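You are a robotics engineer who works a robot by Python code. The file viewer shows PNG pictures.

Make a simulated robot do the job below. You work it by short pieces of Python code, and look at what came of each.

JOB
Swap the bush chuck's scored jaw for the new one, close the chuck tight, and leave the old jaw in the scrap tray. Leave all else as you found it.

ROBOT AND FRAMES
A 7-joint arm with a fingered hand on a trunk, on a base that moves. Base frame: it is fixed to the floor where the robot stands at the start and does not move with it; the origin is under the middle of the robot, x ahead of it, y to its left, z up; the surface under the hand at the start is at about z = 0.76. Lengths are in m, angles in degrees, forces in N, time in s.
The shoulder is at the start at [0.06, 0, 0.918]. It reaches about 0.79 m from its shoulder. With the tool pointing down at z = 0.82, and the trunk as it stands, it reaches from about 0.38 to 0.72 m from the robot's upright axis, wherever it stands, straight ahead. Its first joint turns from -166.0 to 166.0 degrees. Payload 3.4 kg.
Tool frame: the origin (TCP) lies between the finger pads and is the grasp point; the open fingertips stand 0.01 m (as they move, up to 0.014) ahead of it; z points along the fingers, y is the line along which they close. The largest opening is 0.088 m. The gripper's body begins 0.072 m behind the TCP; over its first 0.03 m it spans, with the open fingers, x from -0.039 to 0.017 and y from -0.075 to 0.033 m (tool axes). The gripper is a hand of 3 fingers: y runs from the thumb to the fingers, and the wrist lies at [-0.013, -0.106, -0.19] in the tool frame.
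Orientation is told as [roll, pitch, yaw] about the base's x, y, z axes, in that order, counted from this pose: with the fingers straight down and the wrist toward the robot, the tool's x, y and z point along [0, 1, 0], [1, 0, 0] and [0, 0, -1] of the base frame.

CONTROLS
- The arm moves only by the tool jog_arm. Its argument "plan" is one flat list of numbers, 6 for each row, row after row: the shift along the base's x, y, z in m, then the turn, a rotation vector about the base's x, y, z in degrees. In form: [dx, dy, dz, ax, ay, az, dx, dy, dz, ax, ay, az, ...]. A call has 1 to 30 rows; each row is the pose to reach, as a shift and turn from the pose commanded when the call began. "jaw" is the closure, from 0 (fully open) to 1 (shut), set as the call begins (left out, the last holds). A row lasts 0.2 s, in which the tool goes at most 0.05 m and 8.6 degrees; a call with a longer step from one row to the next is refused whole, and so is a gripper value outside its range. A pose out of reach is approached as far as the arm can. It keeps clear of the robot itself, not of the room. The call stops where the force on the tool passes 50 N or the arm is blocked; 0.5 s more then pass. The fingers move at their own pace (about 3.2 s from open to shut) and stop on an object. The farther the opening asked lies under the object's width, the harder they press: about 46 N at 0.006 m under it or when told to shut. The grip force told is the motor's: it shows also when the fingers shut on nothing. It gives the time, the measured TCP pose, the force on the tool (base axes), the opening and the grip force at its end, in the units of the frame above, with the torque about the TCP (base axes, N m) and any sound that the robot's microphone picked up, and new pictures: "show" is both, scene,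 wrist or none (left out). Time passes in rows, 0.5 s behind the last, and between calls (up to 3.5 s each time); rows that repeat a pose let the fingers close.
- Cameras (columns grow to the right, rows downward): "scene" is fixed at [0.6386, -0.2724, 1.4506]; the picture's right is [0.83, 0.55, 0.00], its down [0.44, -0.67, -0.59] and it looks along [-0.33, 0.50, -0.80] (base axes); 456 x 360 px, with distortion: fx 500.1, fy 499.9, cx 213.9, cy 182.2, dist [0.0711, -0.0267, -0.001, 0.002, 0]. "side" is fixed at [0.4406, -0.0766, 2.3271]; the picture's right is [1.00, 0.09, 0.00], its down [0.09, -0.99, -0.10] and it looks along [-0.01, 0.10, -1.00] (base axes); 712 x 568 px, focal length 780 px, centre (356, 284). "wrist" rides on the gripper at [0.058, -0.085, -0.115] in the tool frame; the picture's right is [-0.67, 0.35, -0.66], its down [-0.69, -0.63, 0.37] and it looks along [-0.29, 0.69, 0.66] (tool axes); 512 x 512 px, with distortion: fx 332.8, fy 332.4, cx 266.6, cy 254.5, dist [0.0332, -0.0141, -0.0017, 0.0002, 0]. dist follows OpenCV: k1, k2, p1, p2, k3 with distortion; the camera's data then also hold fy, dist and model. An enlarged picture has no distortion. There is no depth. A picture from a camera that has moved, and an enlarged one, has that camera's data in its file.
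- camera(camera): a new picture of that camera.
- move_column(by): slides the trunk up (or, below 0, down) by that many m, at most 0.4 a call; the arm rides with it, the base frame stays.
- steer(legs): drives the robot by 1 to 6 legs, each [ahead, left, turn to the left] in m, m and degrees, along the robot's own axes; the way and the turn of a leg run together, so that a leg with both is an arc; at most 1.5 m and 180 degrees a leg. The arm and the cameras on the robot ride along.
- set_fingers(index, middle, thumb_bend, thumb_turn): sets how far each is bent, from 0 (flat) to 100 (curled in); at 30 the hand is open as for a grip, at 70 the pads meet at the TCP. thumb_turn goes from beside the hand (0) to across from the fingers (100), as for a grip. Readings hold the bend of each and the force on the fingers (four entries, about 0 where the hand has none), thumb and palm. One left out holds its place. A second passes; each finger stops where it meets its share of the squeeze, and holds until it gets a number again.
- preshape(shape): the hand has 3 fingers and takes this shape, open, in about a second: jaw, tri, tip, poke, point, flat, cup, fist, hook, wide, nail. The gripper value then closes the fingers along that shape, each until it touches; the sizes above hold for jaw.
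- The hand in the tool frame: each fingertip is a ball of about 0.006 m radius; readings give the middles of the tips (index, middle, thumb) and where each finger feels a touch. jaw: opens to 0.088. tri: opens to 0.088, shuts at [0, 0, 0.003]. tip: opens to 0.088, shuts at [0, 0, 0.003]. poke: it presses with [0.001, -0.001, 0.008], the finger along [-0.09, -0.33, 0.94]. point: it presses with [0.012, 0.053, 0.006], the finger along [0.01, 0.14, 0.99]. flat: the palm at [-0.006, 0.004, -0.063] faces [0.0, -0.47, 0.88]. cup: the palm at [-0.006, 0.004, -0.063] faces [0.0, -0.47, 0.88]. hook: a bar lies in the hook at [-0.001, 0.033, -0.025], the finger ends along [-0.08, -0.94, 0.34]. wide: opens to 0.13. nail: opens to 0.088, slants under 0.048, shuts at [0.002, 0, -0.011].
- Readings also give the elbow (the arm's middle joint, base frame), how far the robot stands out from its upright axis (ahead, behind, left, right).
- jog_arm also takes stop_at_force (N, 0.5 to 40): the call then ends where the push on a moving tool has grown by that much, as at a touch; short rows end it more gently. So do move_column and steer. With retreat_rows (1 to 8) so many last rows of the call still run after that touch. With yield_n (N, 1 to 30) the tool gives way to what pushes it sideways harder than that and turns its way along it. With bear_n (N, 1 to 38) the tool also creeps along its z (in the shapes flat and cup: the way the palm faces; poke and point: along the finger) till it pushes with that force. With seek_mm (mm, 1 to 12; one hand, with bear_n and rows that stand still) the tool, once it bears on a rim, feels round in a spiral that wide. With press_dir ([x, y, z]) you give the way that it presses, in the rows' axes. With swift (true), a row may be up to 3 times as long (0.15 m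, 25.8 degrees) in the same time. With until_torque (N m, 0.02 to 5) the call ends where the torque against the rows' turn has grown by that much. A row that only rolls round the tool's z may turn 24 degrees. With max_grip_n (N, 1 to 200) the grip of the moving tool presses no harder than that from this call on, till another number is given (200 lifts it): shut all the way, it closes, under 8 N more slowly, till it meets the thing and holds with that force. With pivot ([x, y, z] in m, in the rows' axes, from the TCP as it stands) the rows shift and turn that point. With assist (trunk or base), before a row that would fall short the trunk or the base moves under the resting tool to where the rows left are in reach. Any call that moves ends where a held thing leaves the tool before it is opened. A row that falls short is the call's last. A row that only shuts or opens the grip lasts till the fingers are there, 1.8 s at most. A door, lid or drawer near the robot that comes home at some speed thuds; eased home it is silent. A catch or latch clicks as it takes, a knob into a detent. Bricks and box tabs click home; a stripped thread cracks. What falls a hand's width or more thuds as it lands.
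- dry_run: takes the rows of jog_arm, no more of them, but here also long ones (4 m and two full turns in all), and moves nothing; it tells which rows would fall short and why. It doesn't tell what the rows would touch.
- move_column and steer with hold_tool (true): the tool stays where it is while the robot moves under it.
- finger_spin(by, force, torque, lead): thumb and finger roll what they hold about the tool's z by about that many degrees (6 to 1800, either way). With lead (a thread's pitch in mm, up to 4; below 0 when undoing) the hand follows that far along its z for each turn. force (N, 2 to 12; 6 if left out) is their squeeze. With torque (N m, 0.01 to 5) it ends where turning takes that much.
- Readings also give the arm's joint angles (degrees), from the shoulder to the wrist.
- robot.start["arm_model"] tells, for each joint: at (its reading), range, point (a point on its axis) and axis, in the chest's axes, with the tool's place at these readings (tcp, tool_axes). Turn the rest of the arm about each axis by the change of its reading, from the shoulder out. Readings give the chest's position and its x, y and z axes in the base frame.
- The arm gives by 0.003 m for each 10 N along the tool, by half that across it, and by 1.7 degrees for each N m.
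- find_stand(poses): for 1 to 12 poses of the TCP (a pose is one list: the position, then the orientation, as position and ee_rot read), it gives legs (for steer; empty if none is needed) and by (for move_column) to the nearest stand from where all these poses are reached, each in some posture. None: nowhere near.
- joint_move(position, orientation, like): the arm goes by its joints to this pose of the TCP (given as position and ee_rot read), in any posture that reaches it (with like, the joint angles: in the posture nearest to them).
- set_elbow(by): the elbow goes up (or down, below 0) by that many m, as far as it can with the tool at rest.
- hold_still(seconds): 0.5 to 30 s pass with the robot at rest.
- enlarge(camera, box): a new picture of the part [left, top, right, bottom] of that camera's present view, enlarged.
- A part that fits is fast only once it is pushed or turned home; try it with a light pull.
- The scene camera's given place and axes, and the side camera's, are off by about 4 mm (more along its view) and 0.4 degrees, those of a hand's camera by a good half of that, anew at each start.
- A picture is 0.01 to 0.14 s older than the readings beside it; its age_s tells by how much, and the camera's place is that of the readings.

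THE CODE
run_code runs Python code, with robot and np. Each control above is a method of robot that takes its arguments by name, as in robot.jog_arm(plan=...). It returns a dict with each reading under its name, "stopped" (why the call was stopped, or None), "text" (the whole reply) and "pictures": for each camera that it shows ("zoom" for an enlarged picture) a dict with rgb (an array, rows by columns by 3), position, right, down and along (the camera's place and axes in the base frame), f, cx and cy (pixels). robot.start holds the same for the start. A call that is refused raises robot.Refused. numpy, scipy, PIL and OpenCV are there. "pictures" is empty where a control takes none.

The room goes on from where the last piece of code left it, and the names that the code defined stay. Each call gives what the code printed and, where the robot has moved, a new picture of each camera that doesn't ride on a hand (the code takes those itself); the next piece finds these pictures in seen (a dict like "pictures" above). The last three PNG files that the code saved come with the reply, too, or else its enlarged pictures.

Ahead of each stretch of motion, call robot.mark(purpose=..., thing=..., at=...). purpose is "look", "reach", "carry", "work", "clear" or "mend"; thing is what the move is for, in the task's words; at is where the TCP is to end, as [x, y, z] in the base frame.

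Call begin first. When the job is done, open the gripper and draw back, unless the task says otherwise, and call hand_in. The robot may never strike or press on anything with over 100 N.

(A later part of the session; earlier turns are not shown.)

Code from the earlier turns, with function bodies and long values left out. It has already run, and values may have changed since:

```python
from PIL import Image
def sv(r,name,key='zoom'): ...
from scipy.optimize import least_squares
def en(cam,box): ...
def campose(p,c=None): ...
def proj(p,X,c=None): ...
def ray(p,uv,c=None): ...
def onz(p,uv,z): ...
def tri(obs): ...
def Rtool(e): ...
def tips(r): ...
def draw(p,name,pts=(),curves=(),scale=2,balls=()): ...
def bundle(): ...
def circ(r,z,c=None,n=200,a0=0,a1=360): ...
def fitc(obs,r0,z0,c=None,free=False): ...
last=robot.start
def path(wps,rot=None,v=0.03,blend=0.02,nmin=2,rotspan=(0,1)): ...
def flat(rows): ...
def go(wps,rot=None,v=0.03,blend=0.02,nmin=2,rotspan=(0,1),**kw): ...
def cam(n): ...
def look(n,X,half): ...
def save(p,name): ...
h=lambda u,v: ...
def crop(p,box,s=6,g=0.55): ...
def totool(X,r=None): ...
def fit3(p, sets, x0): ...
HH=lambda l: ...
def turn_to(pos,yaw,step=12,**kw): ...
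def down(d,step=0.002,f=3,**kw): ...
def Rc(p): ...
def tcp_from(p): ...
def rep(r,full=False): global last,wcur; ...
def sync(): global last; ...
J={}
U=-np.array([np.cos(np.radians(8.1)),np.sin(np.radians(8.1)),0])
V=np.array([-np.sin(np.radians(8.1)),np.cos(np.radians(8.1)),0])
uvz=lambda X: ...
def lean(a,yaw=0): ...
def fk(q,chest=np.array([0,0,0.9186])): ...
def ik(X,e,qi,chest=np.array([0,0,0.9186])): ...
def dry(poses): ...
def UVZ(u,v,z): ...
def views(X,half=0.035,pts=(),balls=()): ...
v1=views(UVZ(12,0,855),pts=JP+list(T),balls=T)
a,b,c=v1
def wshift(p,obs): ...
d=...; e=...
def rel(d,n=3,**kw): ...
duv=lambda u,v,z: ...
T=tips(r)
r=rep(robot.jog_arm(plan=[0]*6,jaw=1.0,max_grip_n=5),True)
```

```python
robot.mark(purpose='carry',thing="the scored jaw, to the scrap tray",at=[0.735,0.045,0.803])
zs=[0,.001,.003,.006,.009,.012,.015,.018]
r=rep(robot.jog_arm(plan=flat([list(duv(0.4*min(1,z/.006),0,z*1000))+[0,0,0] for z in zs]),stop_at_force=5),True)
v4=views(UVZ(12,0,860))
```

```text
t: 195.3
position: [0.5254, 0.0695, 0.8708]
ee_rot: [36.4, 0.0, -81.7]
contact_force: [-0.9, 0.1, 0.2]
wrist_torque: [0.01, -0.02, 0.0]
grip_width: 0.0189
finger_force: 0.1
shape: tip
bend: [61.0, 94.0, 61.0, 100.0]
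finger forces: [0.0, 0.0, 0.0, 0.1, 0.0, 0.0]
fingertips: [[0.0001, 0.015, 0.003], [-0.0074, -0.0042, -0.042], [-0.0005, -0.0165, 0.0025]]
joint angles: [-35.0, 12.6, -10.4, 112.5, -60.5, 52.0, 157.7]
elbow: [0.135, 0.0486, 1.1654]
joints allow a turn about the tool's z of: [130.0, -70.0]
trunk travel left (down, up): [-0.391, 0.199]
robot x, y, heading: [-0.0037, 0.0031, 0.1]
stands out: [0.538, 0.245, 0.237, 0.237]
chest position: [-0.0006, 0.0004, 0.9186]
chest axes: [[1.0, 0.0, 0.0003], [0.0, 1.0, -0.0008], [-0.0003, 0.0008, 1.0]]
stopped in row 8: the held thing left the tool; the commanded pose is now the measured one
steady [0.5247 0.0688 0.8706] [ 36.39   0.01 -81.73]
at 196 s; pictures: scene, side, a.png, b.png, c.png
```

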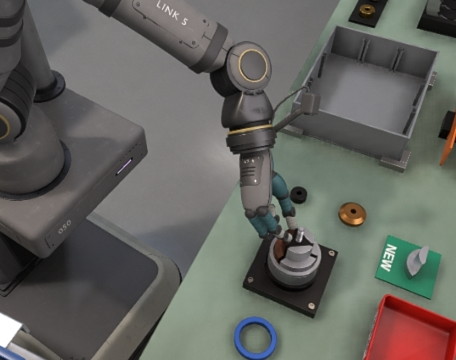

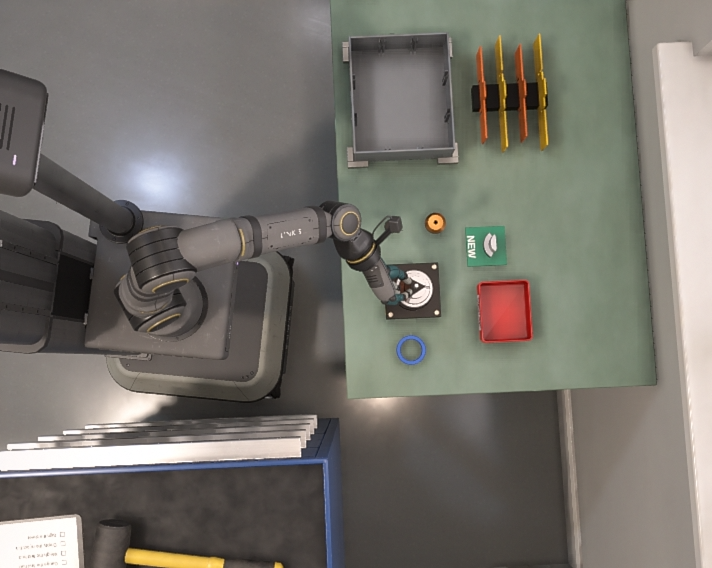

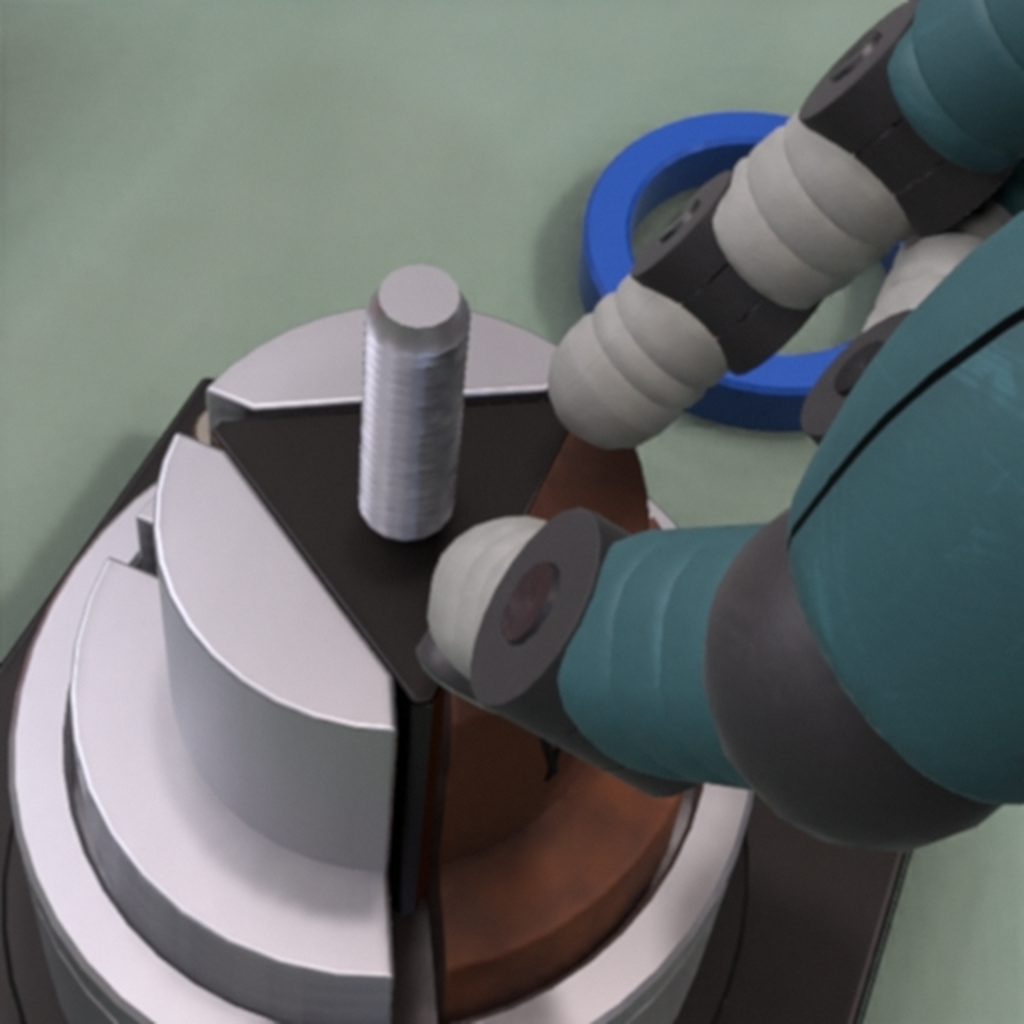

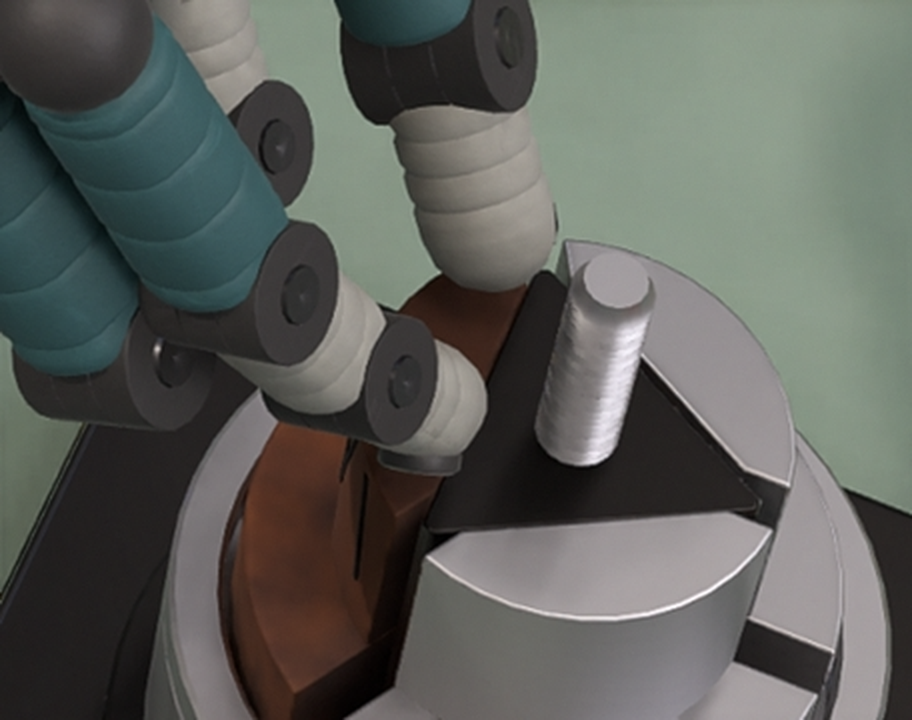

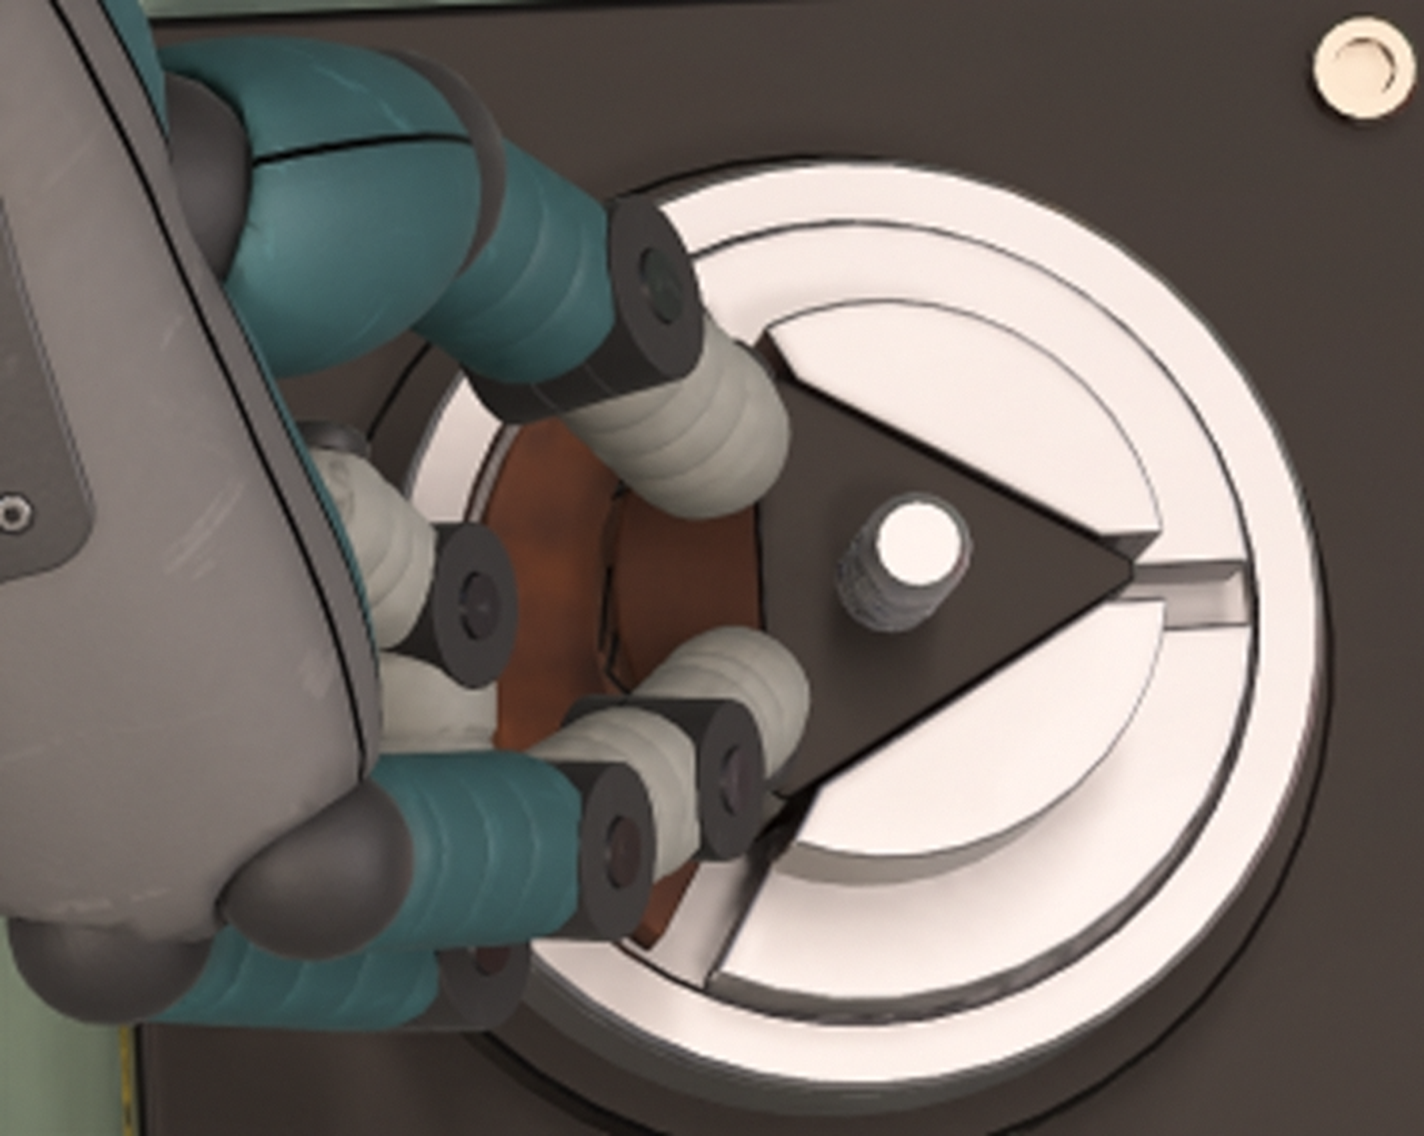

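```python
robot.mark(purpose='mend',thing="the scored jaw, grip it again",at=[0.5262,0.0703,0.849])
d=duv(-1.8,0.1,-21)
rows=[[0]*6]*3+[list(d*q)+[0,0,0] for q in (.15,.45,.75,.93,1)]
r=rep(robot.jog_arm(plan=flat(rows),jaw=0.56))
print([uvz(t) for t in tips(r)])
bl=[UVZ(12.9,25.2,848),UVZ(12.9,-25.8,848)]
v5=views(UVZ(12,0,855),pts=bl+[UVZ(12.1,16.4,848),UVZ(12.1,-17.1,848)],balls=bl)
```

```text
t 198.6 pos [0.5263 0.0695 0.8489] rot [ 36.4  -0.  -81.7] F [0.1, -0.3, 0.4] T [-0.01, -0.03, 0.02] w 0.0368 gf 0.1 ff [0.0, 0.0, 0.0, 0.0, 0.0, 0.1] stop None
[array([ 13. , -24.8, 845.8]), array([ 44.8,   3.9, 876.2]), array([ 13.1,  27.4, 846.9])]
at 199 s; pictures: scene, side, a.png, b.png, c.png
```

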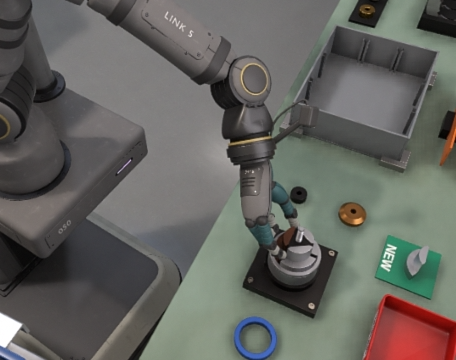

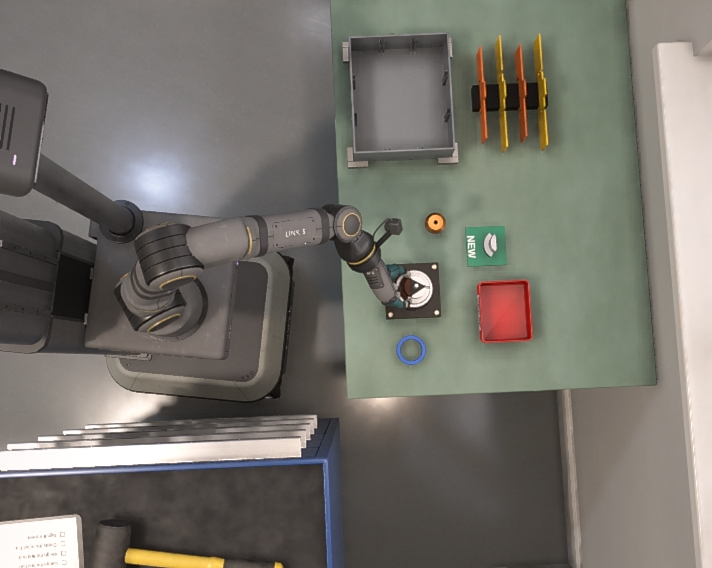

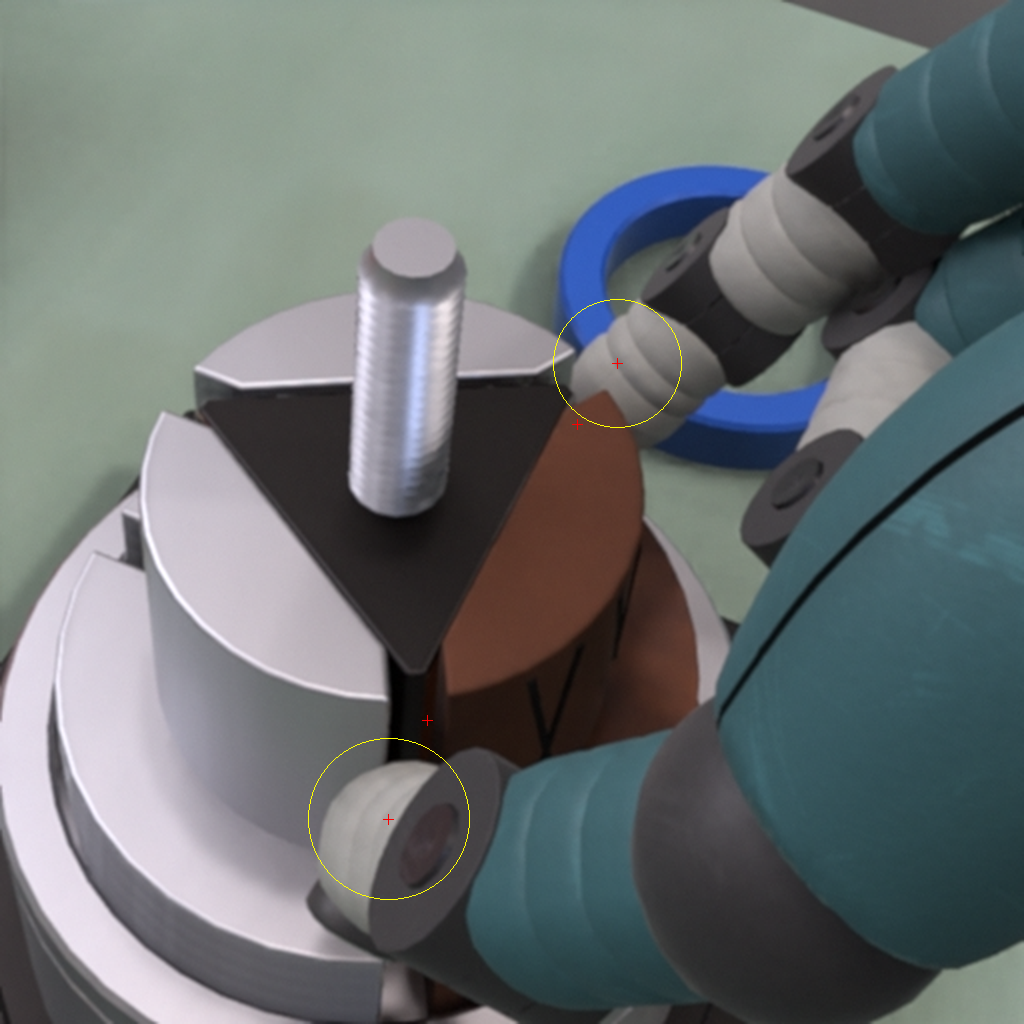

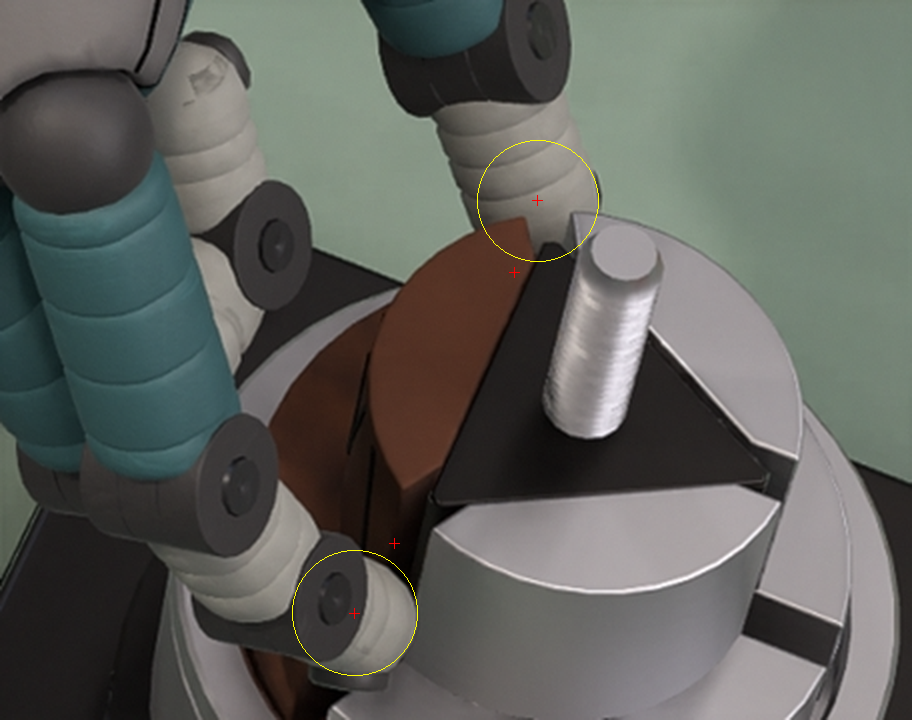

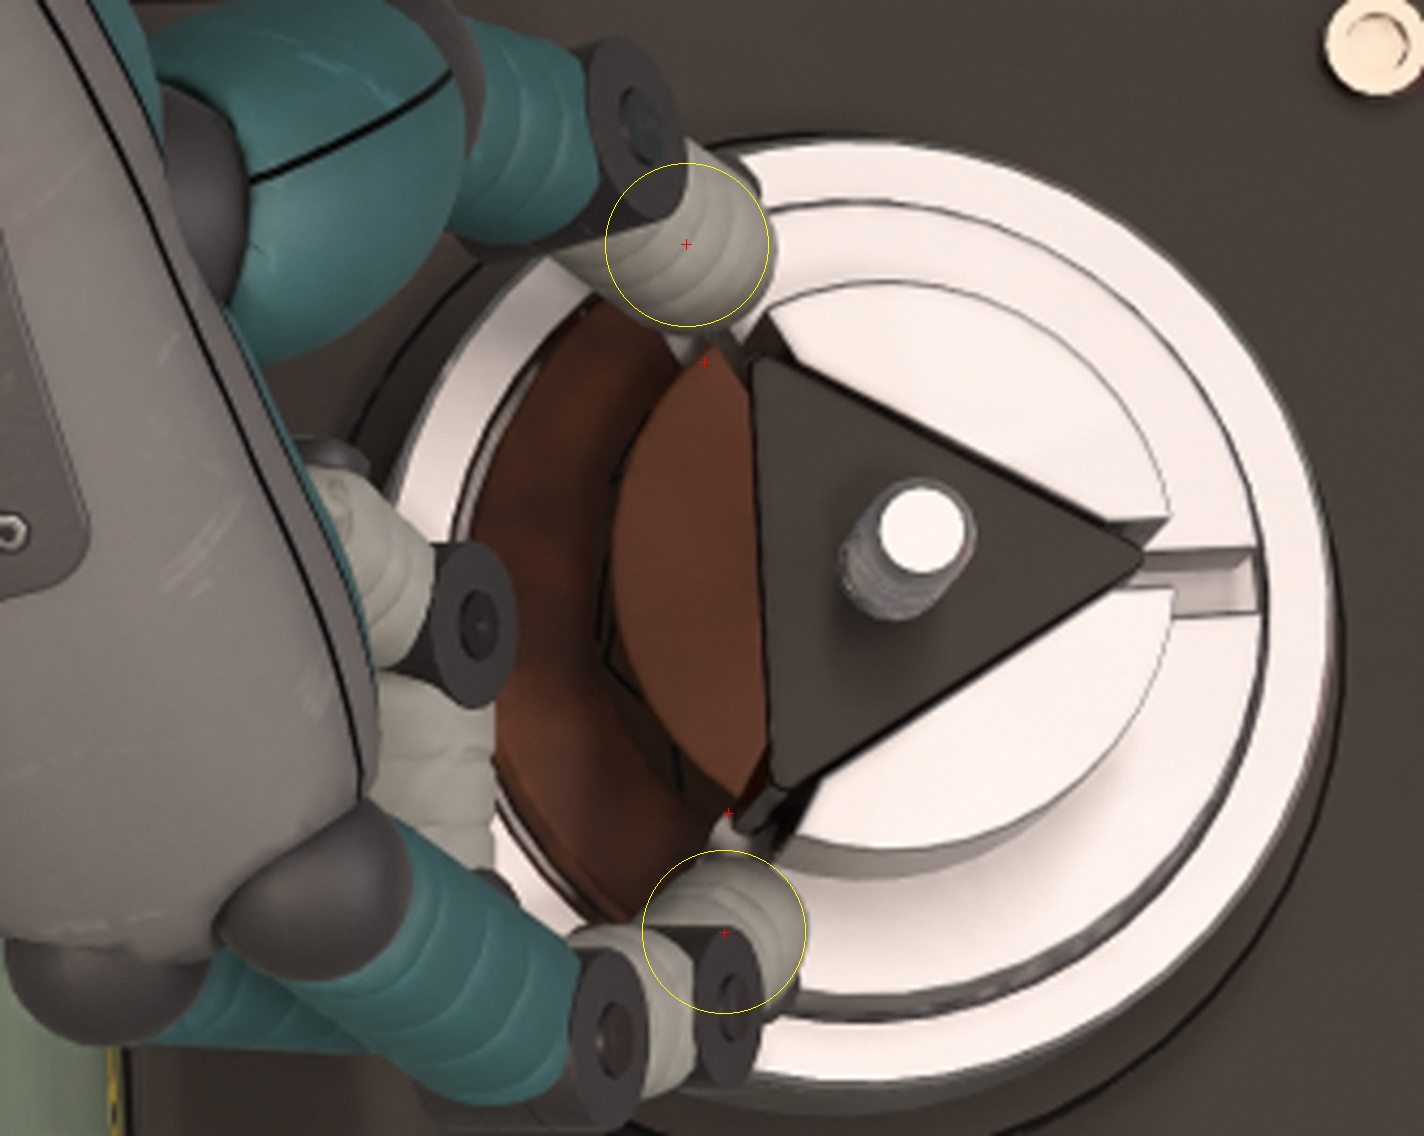

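```python
r=rep(robot.jog_arm(plan=[0]*12,jaw=1.0,max_grip_n=9),True)
old_grip=r
v6=views(UVZ(12,0,855))
```

```text
t: 199.9
position: [0.5265, 0.0696, 0.8482]
ee_rot: [36.4, 0.0, -81.7]
contact_force: [-0.4, -0.3, 0.1]
mean force: [-0.58, 0.07, -0.21]
wrist_torque: [-0.02, 0.0, 0.02]
grip_width: 0.0284
finger_force: 6.8
shape: tip
bend: [57.0, 98.0, 57.0, 100.0]
finger forces: [6.0, 0.1, 0.1, 0.1, 6.1, 0.1]
fingertips: [[-0.0001, 0.0204, 0.0021], [-0.0075, -0.0034, -0.0452], [-0.0006, -0.0224, 0.0019]]
touch: [[-0.0004, 0.0162, 0.0033], -, [0.0001, -0.0182, 0.0029]]
joint angles: [-35.1, 15.3, -10.7, 113.5, -62.5, 49.9, 161.6]
elbow: [0.1474, 0.055, 1.1628]
joints allow a turn about the tool's z of: [130.0, -70.0]
trunk travel left (down, up): [-0.391, 0.199]
robot x, y, heading: [-0.0037, 0.0031, 0.1]
stands out: [0.54, 0.245, 0.237, 0.237]
chest position: [-0.0006, 0.0004, 0.9186]
chest axes: [[1.0, 0.0, 0.0003], [0.0, 1.0, -0.0008], [-0.0003, 0.0008, 1.0]]
steady [0.5264 0.0694 0.8485] [ 36.4   -0.   -81.74]
at 200 s; pictures: scene, side, a.png, b.png, c.png
```

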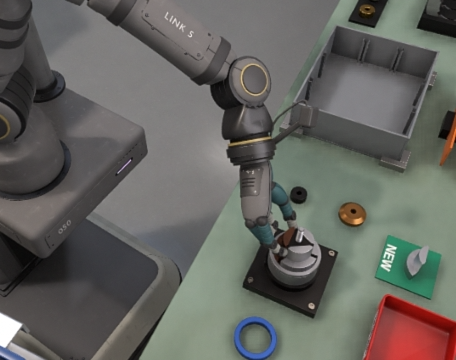

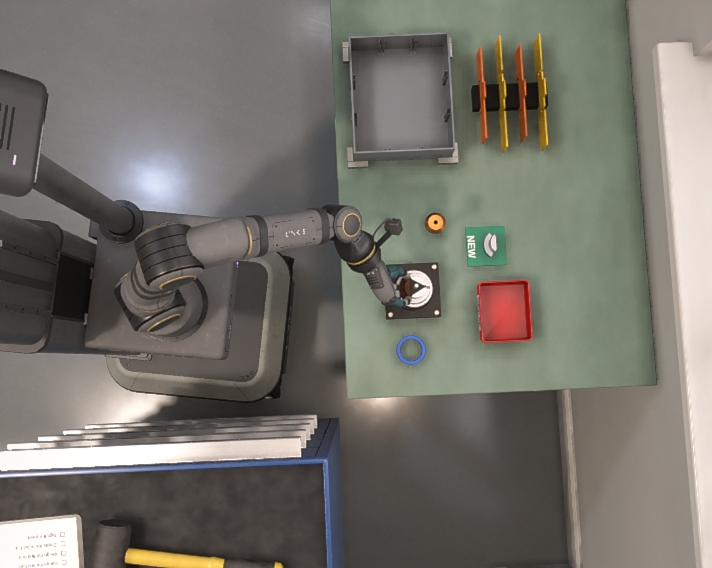

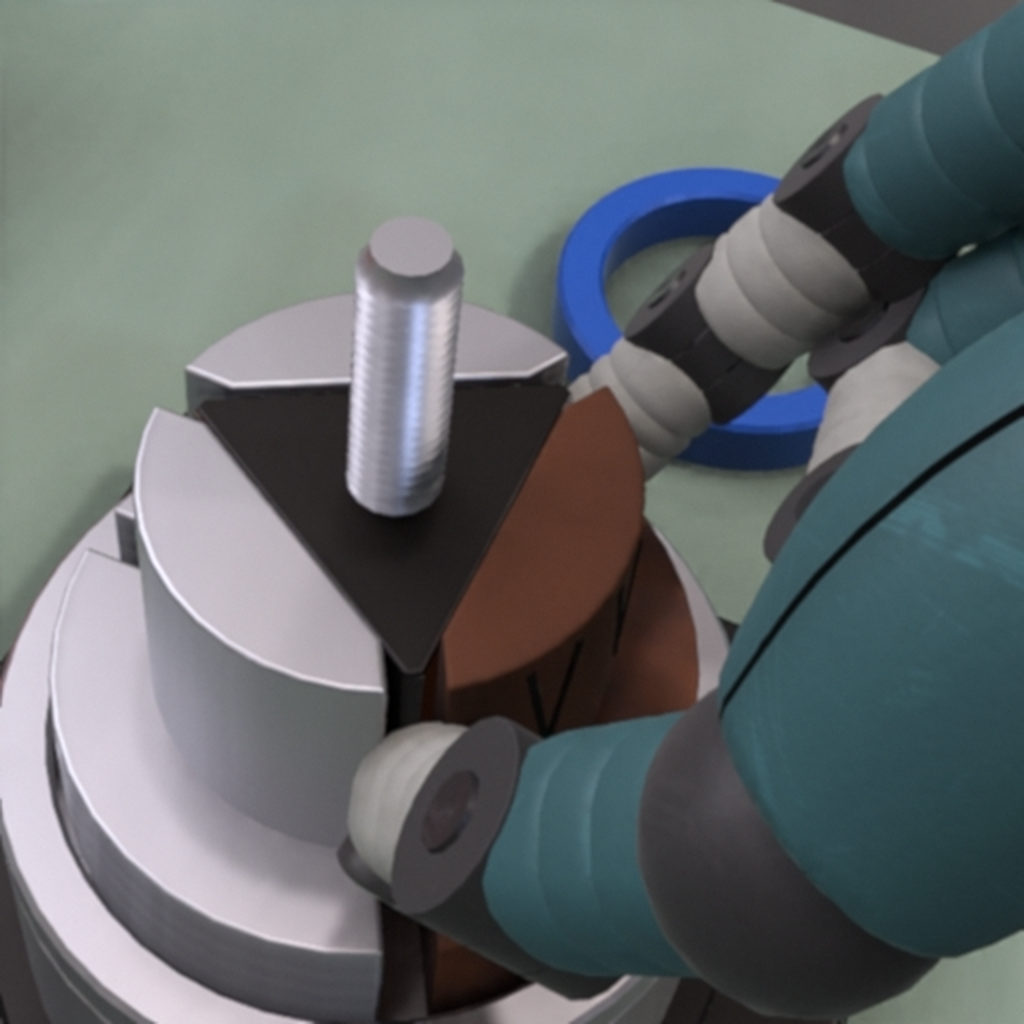

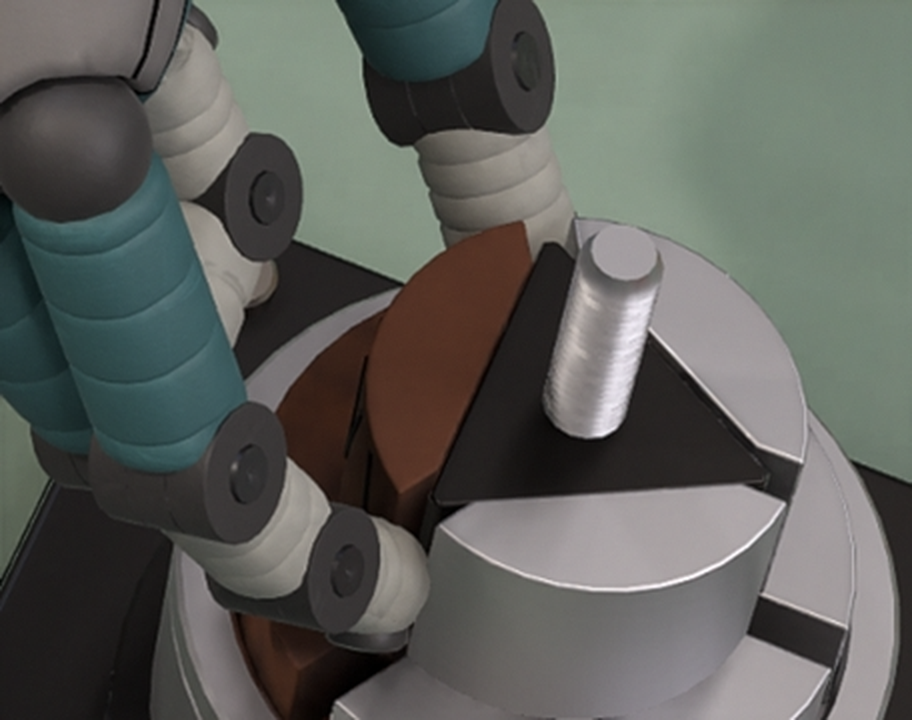

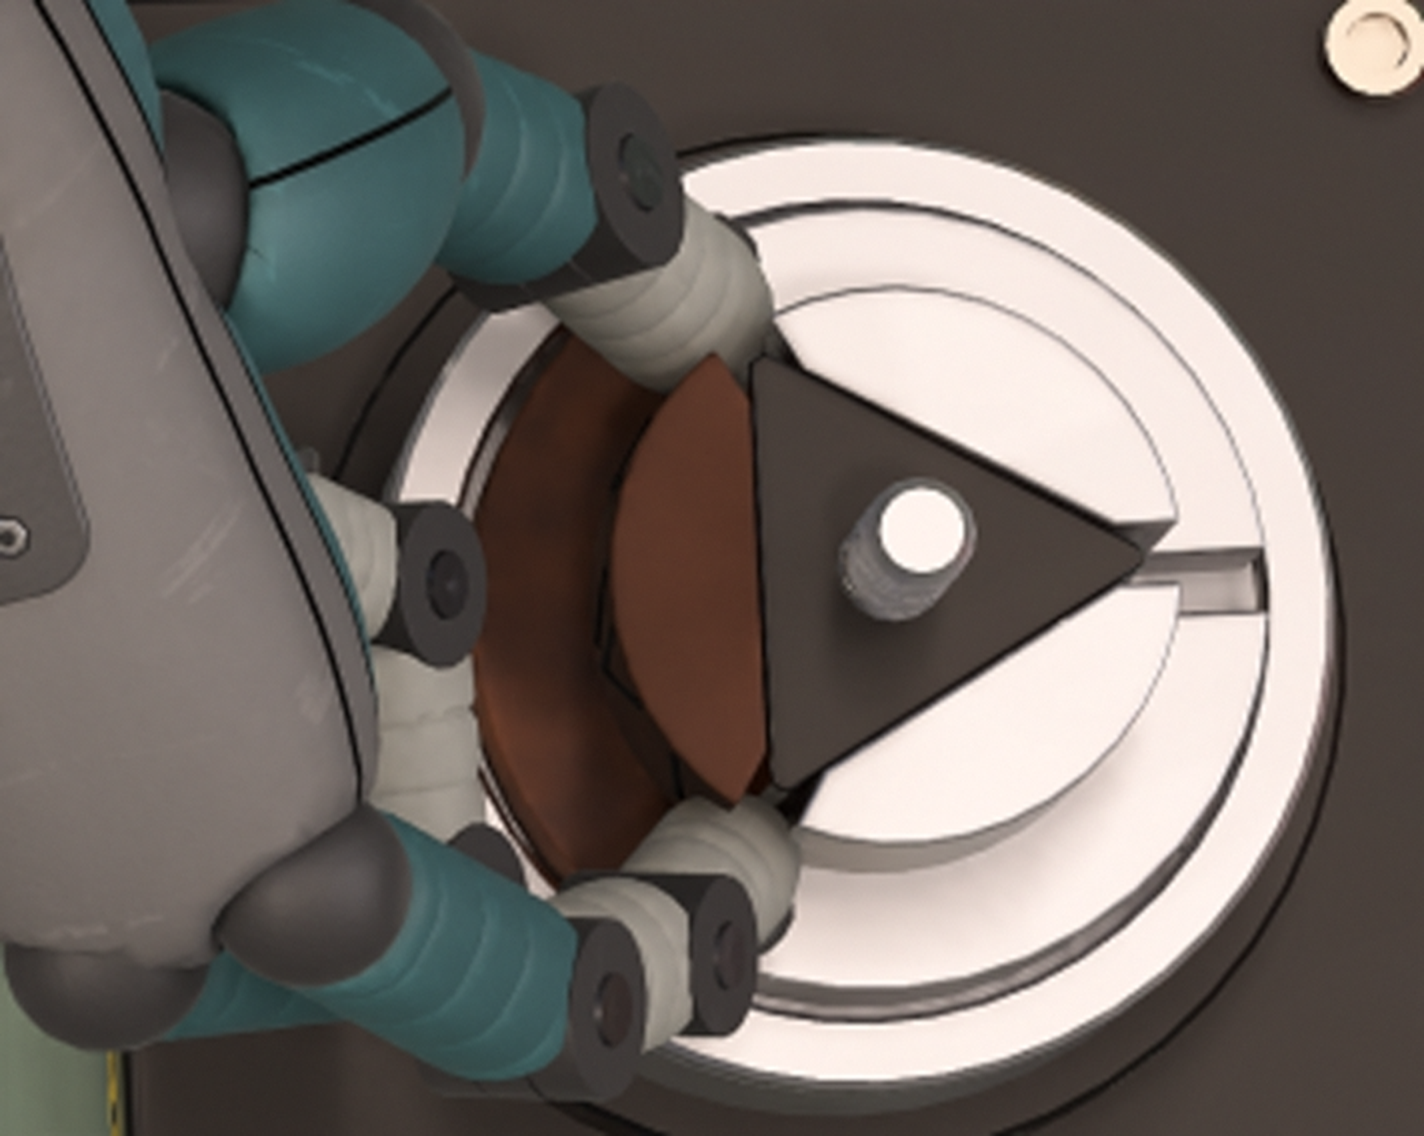

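```python
robot.mark(purpose='carry',thing="the scored jaw, to the scrap tray",at=[0.735,0.045,0.80])
rows=[list(duv(u,0,z))+[0,0,0] for u,z in ((.5,0),(.9,0),(.9,.5),(.9,1.5),(.9,3),(.9,5))]
r=rep(robot.jog_arm(plan=flat(rows)),True)
v7=views(UVZ(12,0,855))
```

```text
t: 201.7
position: [0.5258, 0.0703, 0.854]
ee_rot: [36.3, 0.1, -81.7]
contact_force: [-3.0, -0.4, -3.0]
wrist_torque: [-0.01, 0.04, 0.05]
grip_width: 0.0269
finger_force: 8.8
shape: tip
bend: [58.0, 100.0, 57.0, 100.0]
finger forces: [8.0, 0.1, 0.0, 0.0, 8.0, 0.1]
fingertips: [[-0.0007, 0.0195, 0.0035], [-0.0069, -0.0028, -0.0487], [-0.0017, -0.0212, 0.0018]]
touch: [[0.0, 0.0146, 0.0032], -, [0.0005, -0.0177, 0.0029]]
joint angles: [-35.1, 14.7, -10.6, 113.5, -62.1, 50.4, 160.9]
elbow: [0.1459, 0.0554, 1.1632]
joints allow a turn about the tool's z of: [130.0, -60.0]
trunk travel left (down, up): [-0.391, 0.199]
robot x, y, heading: [-0.0037, 0.0031, 0.1]
stands out: [0.539, 0.245, 0.237, 0.237]
chest position: [-0.0008, 0.0004, 0.9186]
chest axes: [[1.0, 0.0, 0.0005], [0.0, 1.0, -0.0008], [-0.0005, 0.0008, 1.0]]
steady [0.5248 0.0706 0.8528] [ 36.3    0.06 -81.74]
at 202 s; pictures: scene, side, a.png, b.png, c.png
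```

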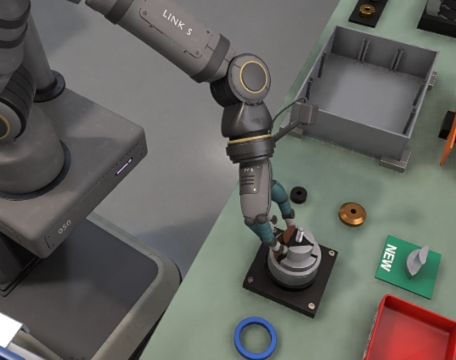

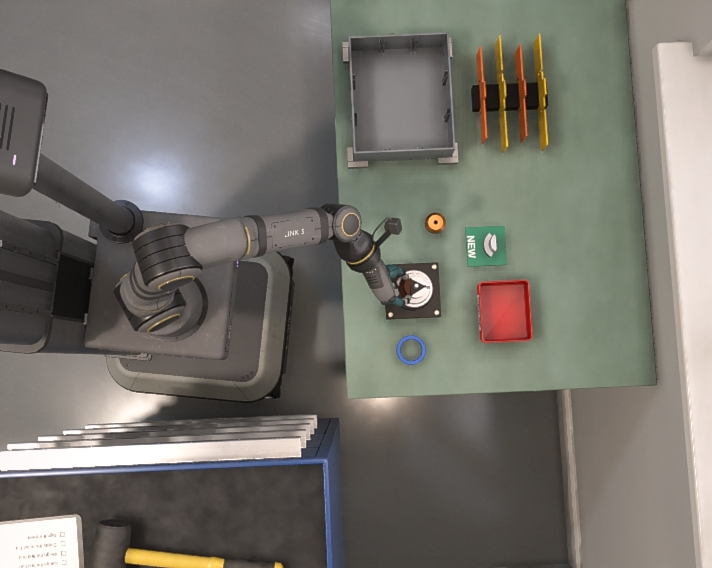

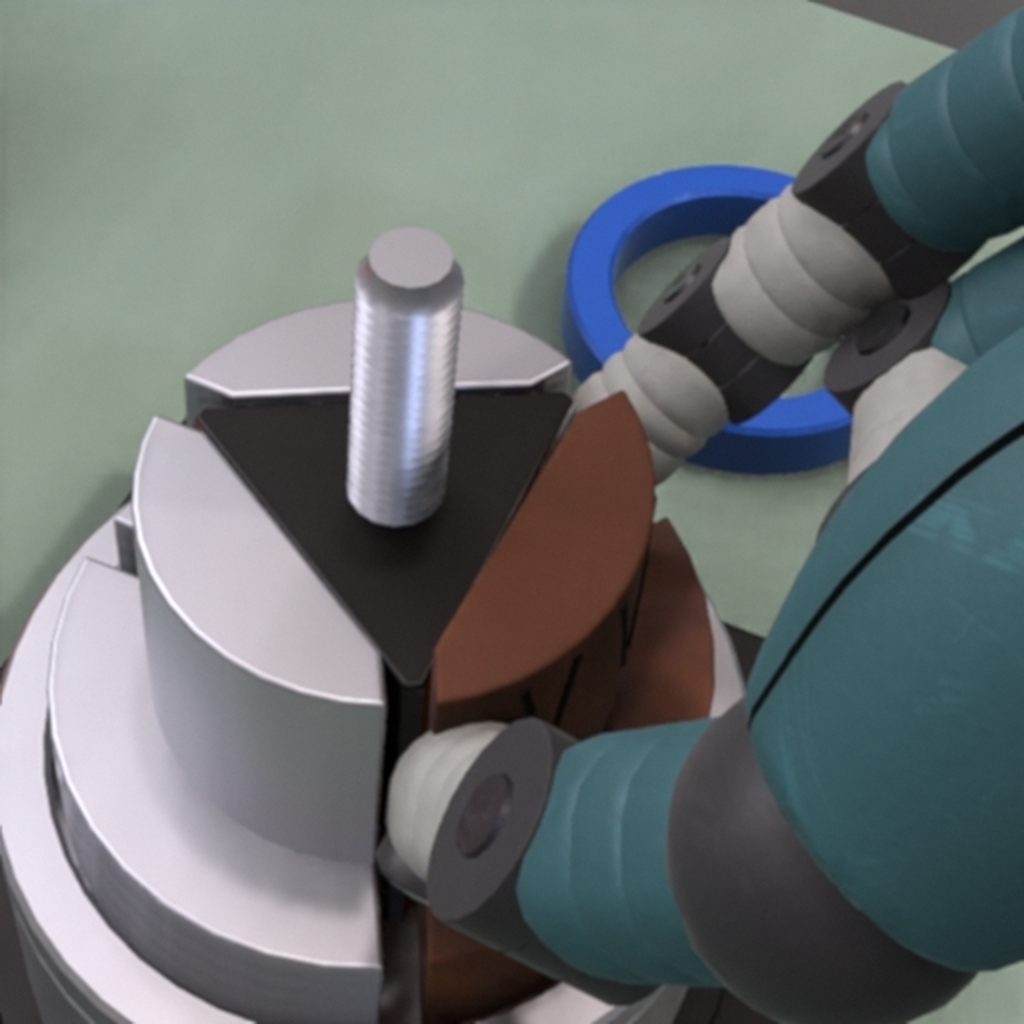

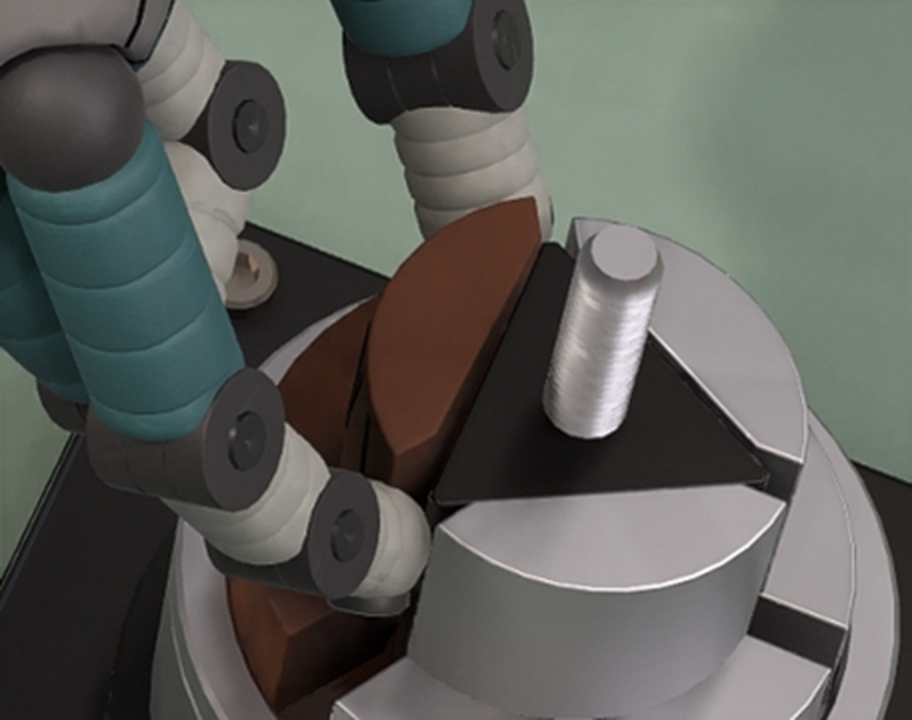

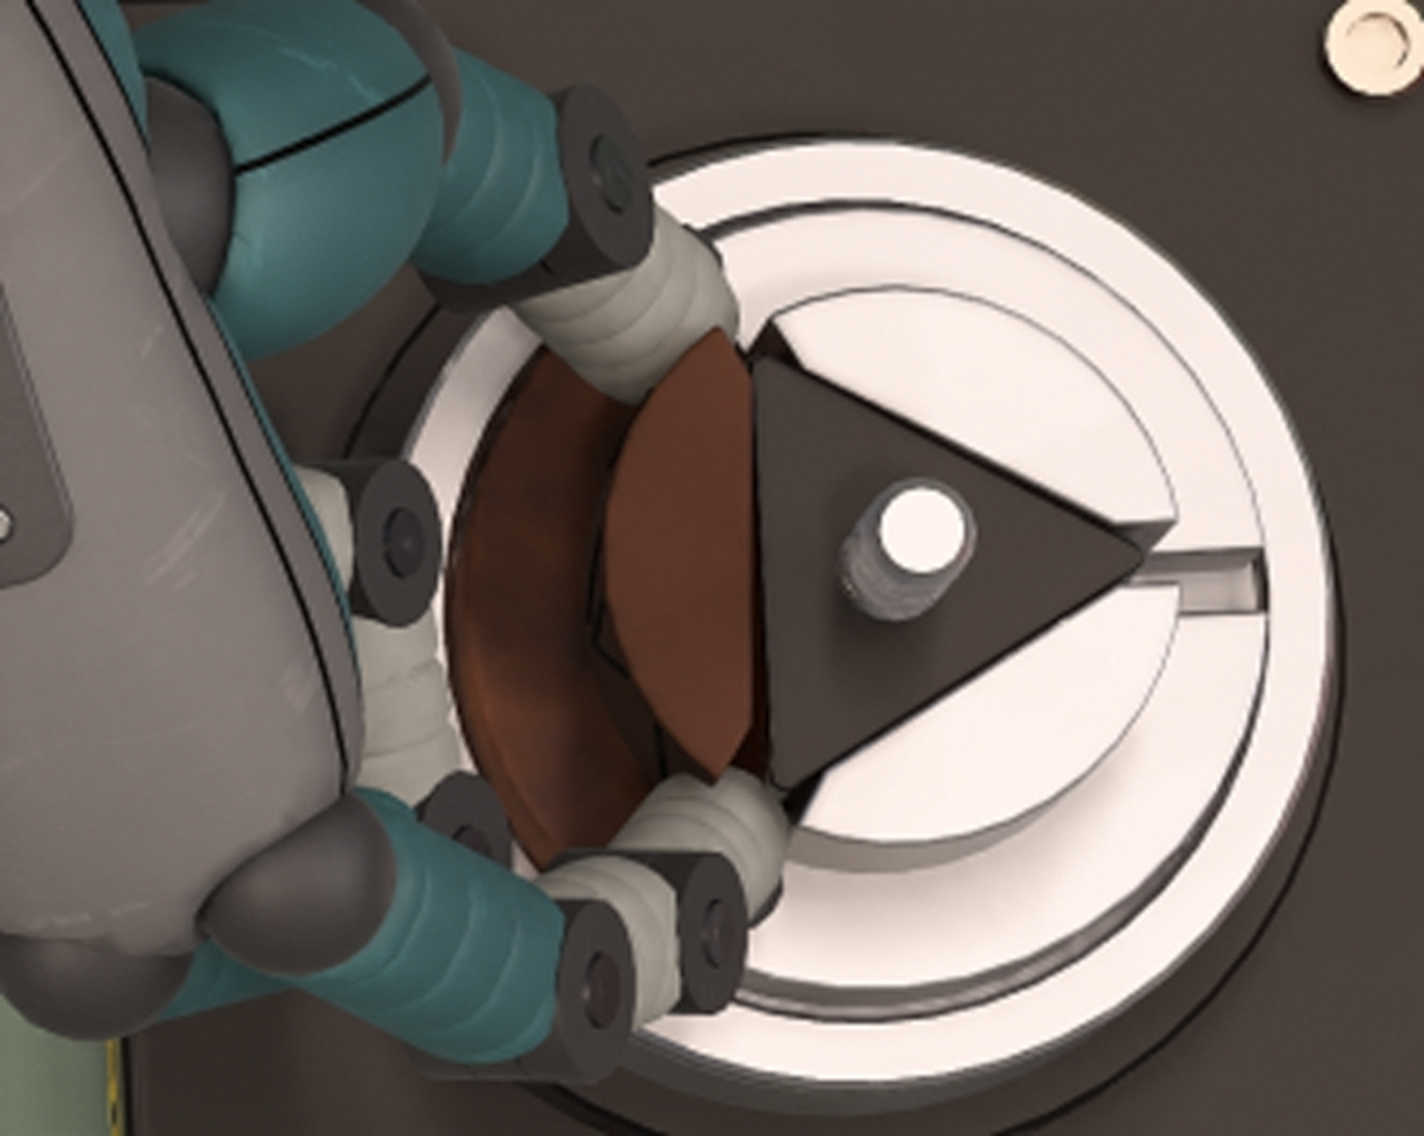

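```python
r=rep(robot.hold_still(seconds=0.5),True)
v8=views(UVZ(12,0,855))
bx=[270,90,410,220]; bx2=[270,360,410,490]
top=np.hstack([crop(v[2],bx,3,0.7) for v in (v5,v6,v7,v8)]); bot=np.hstack([crop(v[2],bx2,3,0.7) for v in (v5,v6,v7,v8)])
Image.fromarray(np.vstack([top,bot])).save('d.png')
```

```text
t: 202.2
position: [0.5257, 0.0703, 0.8541]
ee_rot: [36.3, 0.1, -81.7]
contact_force: [-3.9, -0.5, -2.9]
mean force: [-3.78, -0.77, -2.14]
wrist_torque: [-0.04, 0.0, 0.06]
grip_width: 0.0264
finger_force: 8.7
shape: tip
bend: [58.0, 100.0, 58.0, 100.0]
finger forces: [8.0, 0.0, 0.0, 0.0, 8.1, 0.0]
fingertips: [[-0.0007, 0.0195, 0.0035], [-0.0069, -0.0028, -0.0487], [-0.0017, -0.0212, 0.0018]]
touch: [[0.0006, 0.0153, 0.003], -, [-0.0004, -0.0176, 0.0041]]
joint angles: [-35.1, 14.7, -10.6, 113.5, -62.1, 50.4, 160.9]
elbow: [0.1459, 0.0554, 1.1632]
trunk travel left (down, up): [-0.391, 0.199]
robot x, y, heading: [-0.0037, 0.0031, 0.1]
stands out: [0.539, 0.245, 0.237, 0.237]
chest position: [-0.0008, 0.0004, 0.9186]
chest axes: [[1.0, 0.0, 0.0005], [0.0, 1.0, -0.0007], [-0.0005, 0.0007, 1.0]]
steady [0.5248 0.0706 0.8529] [ 36.3    0.07 -81.73]
at 202 s; pictures: scene, side, b.png, c.png, d.png
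```

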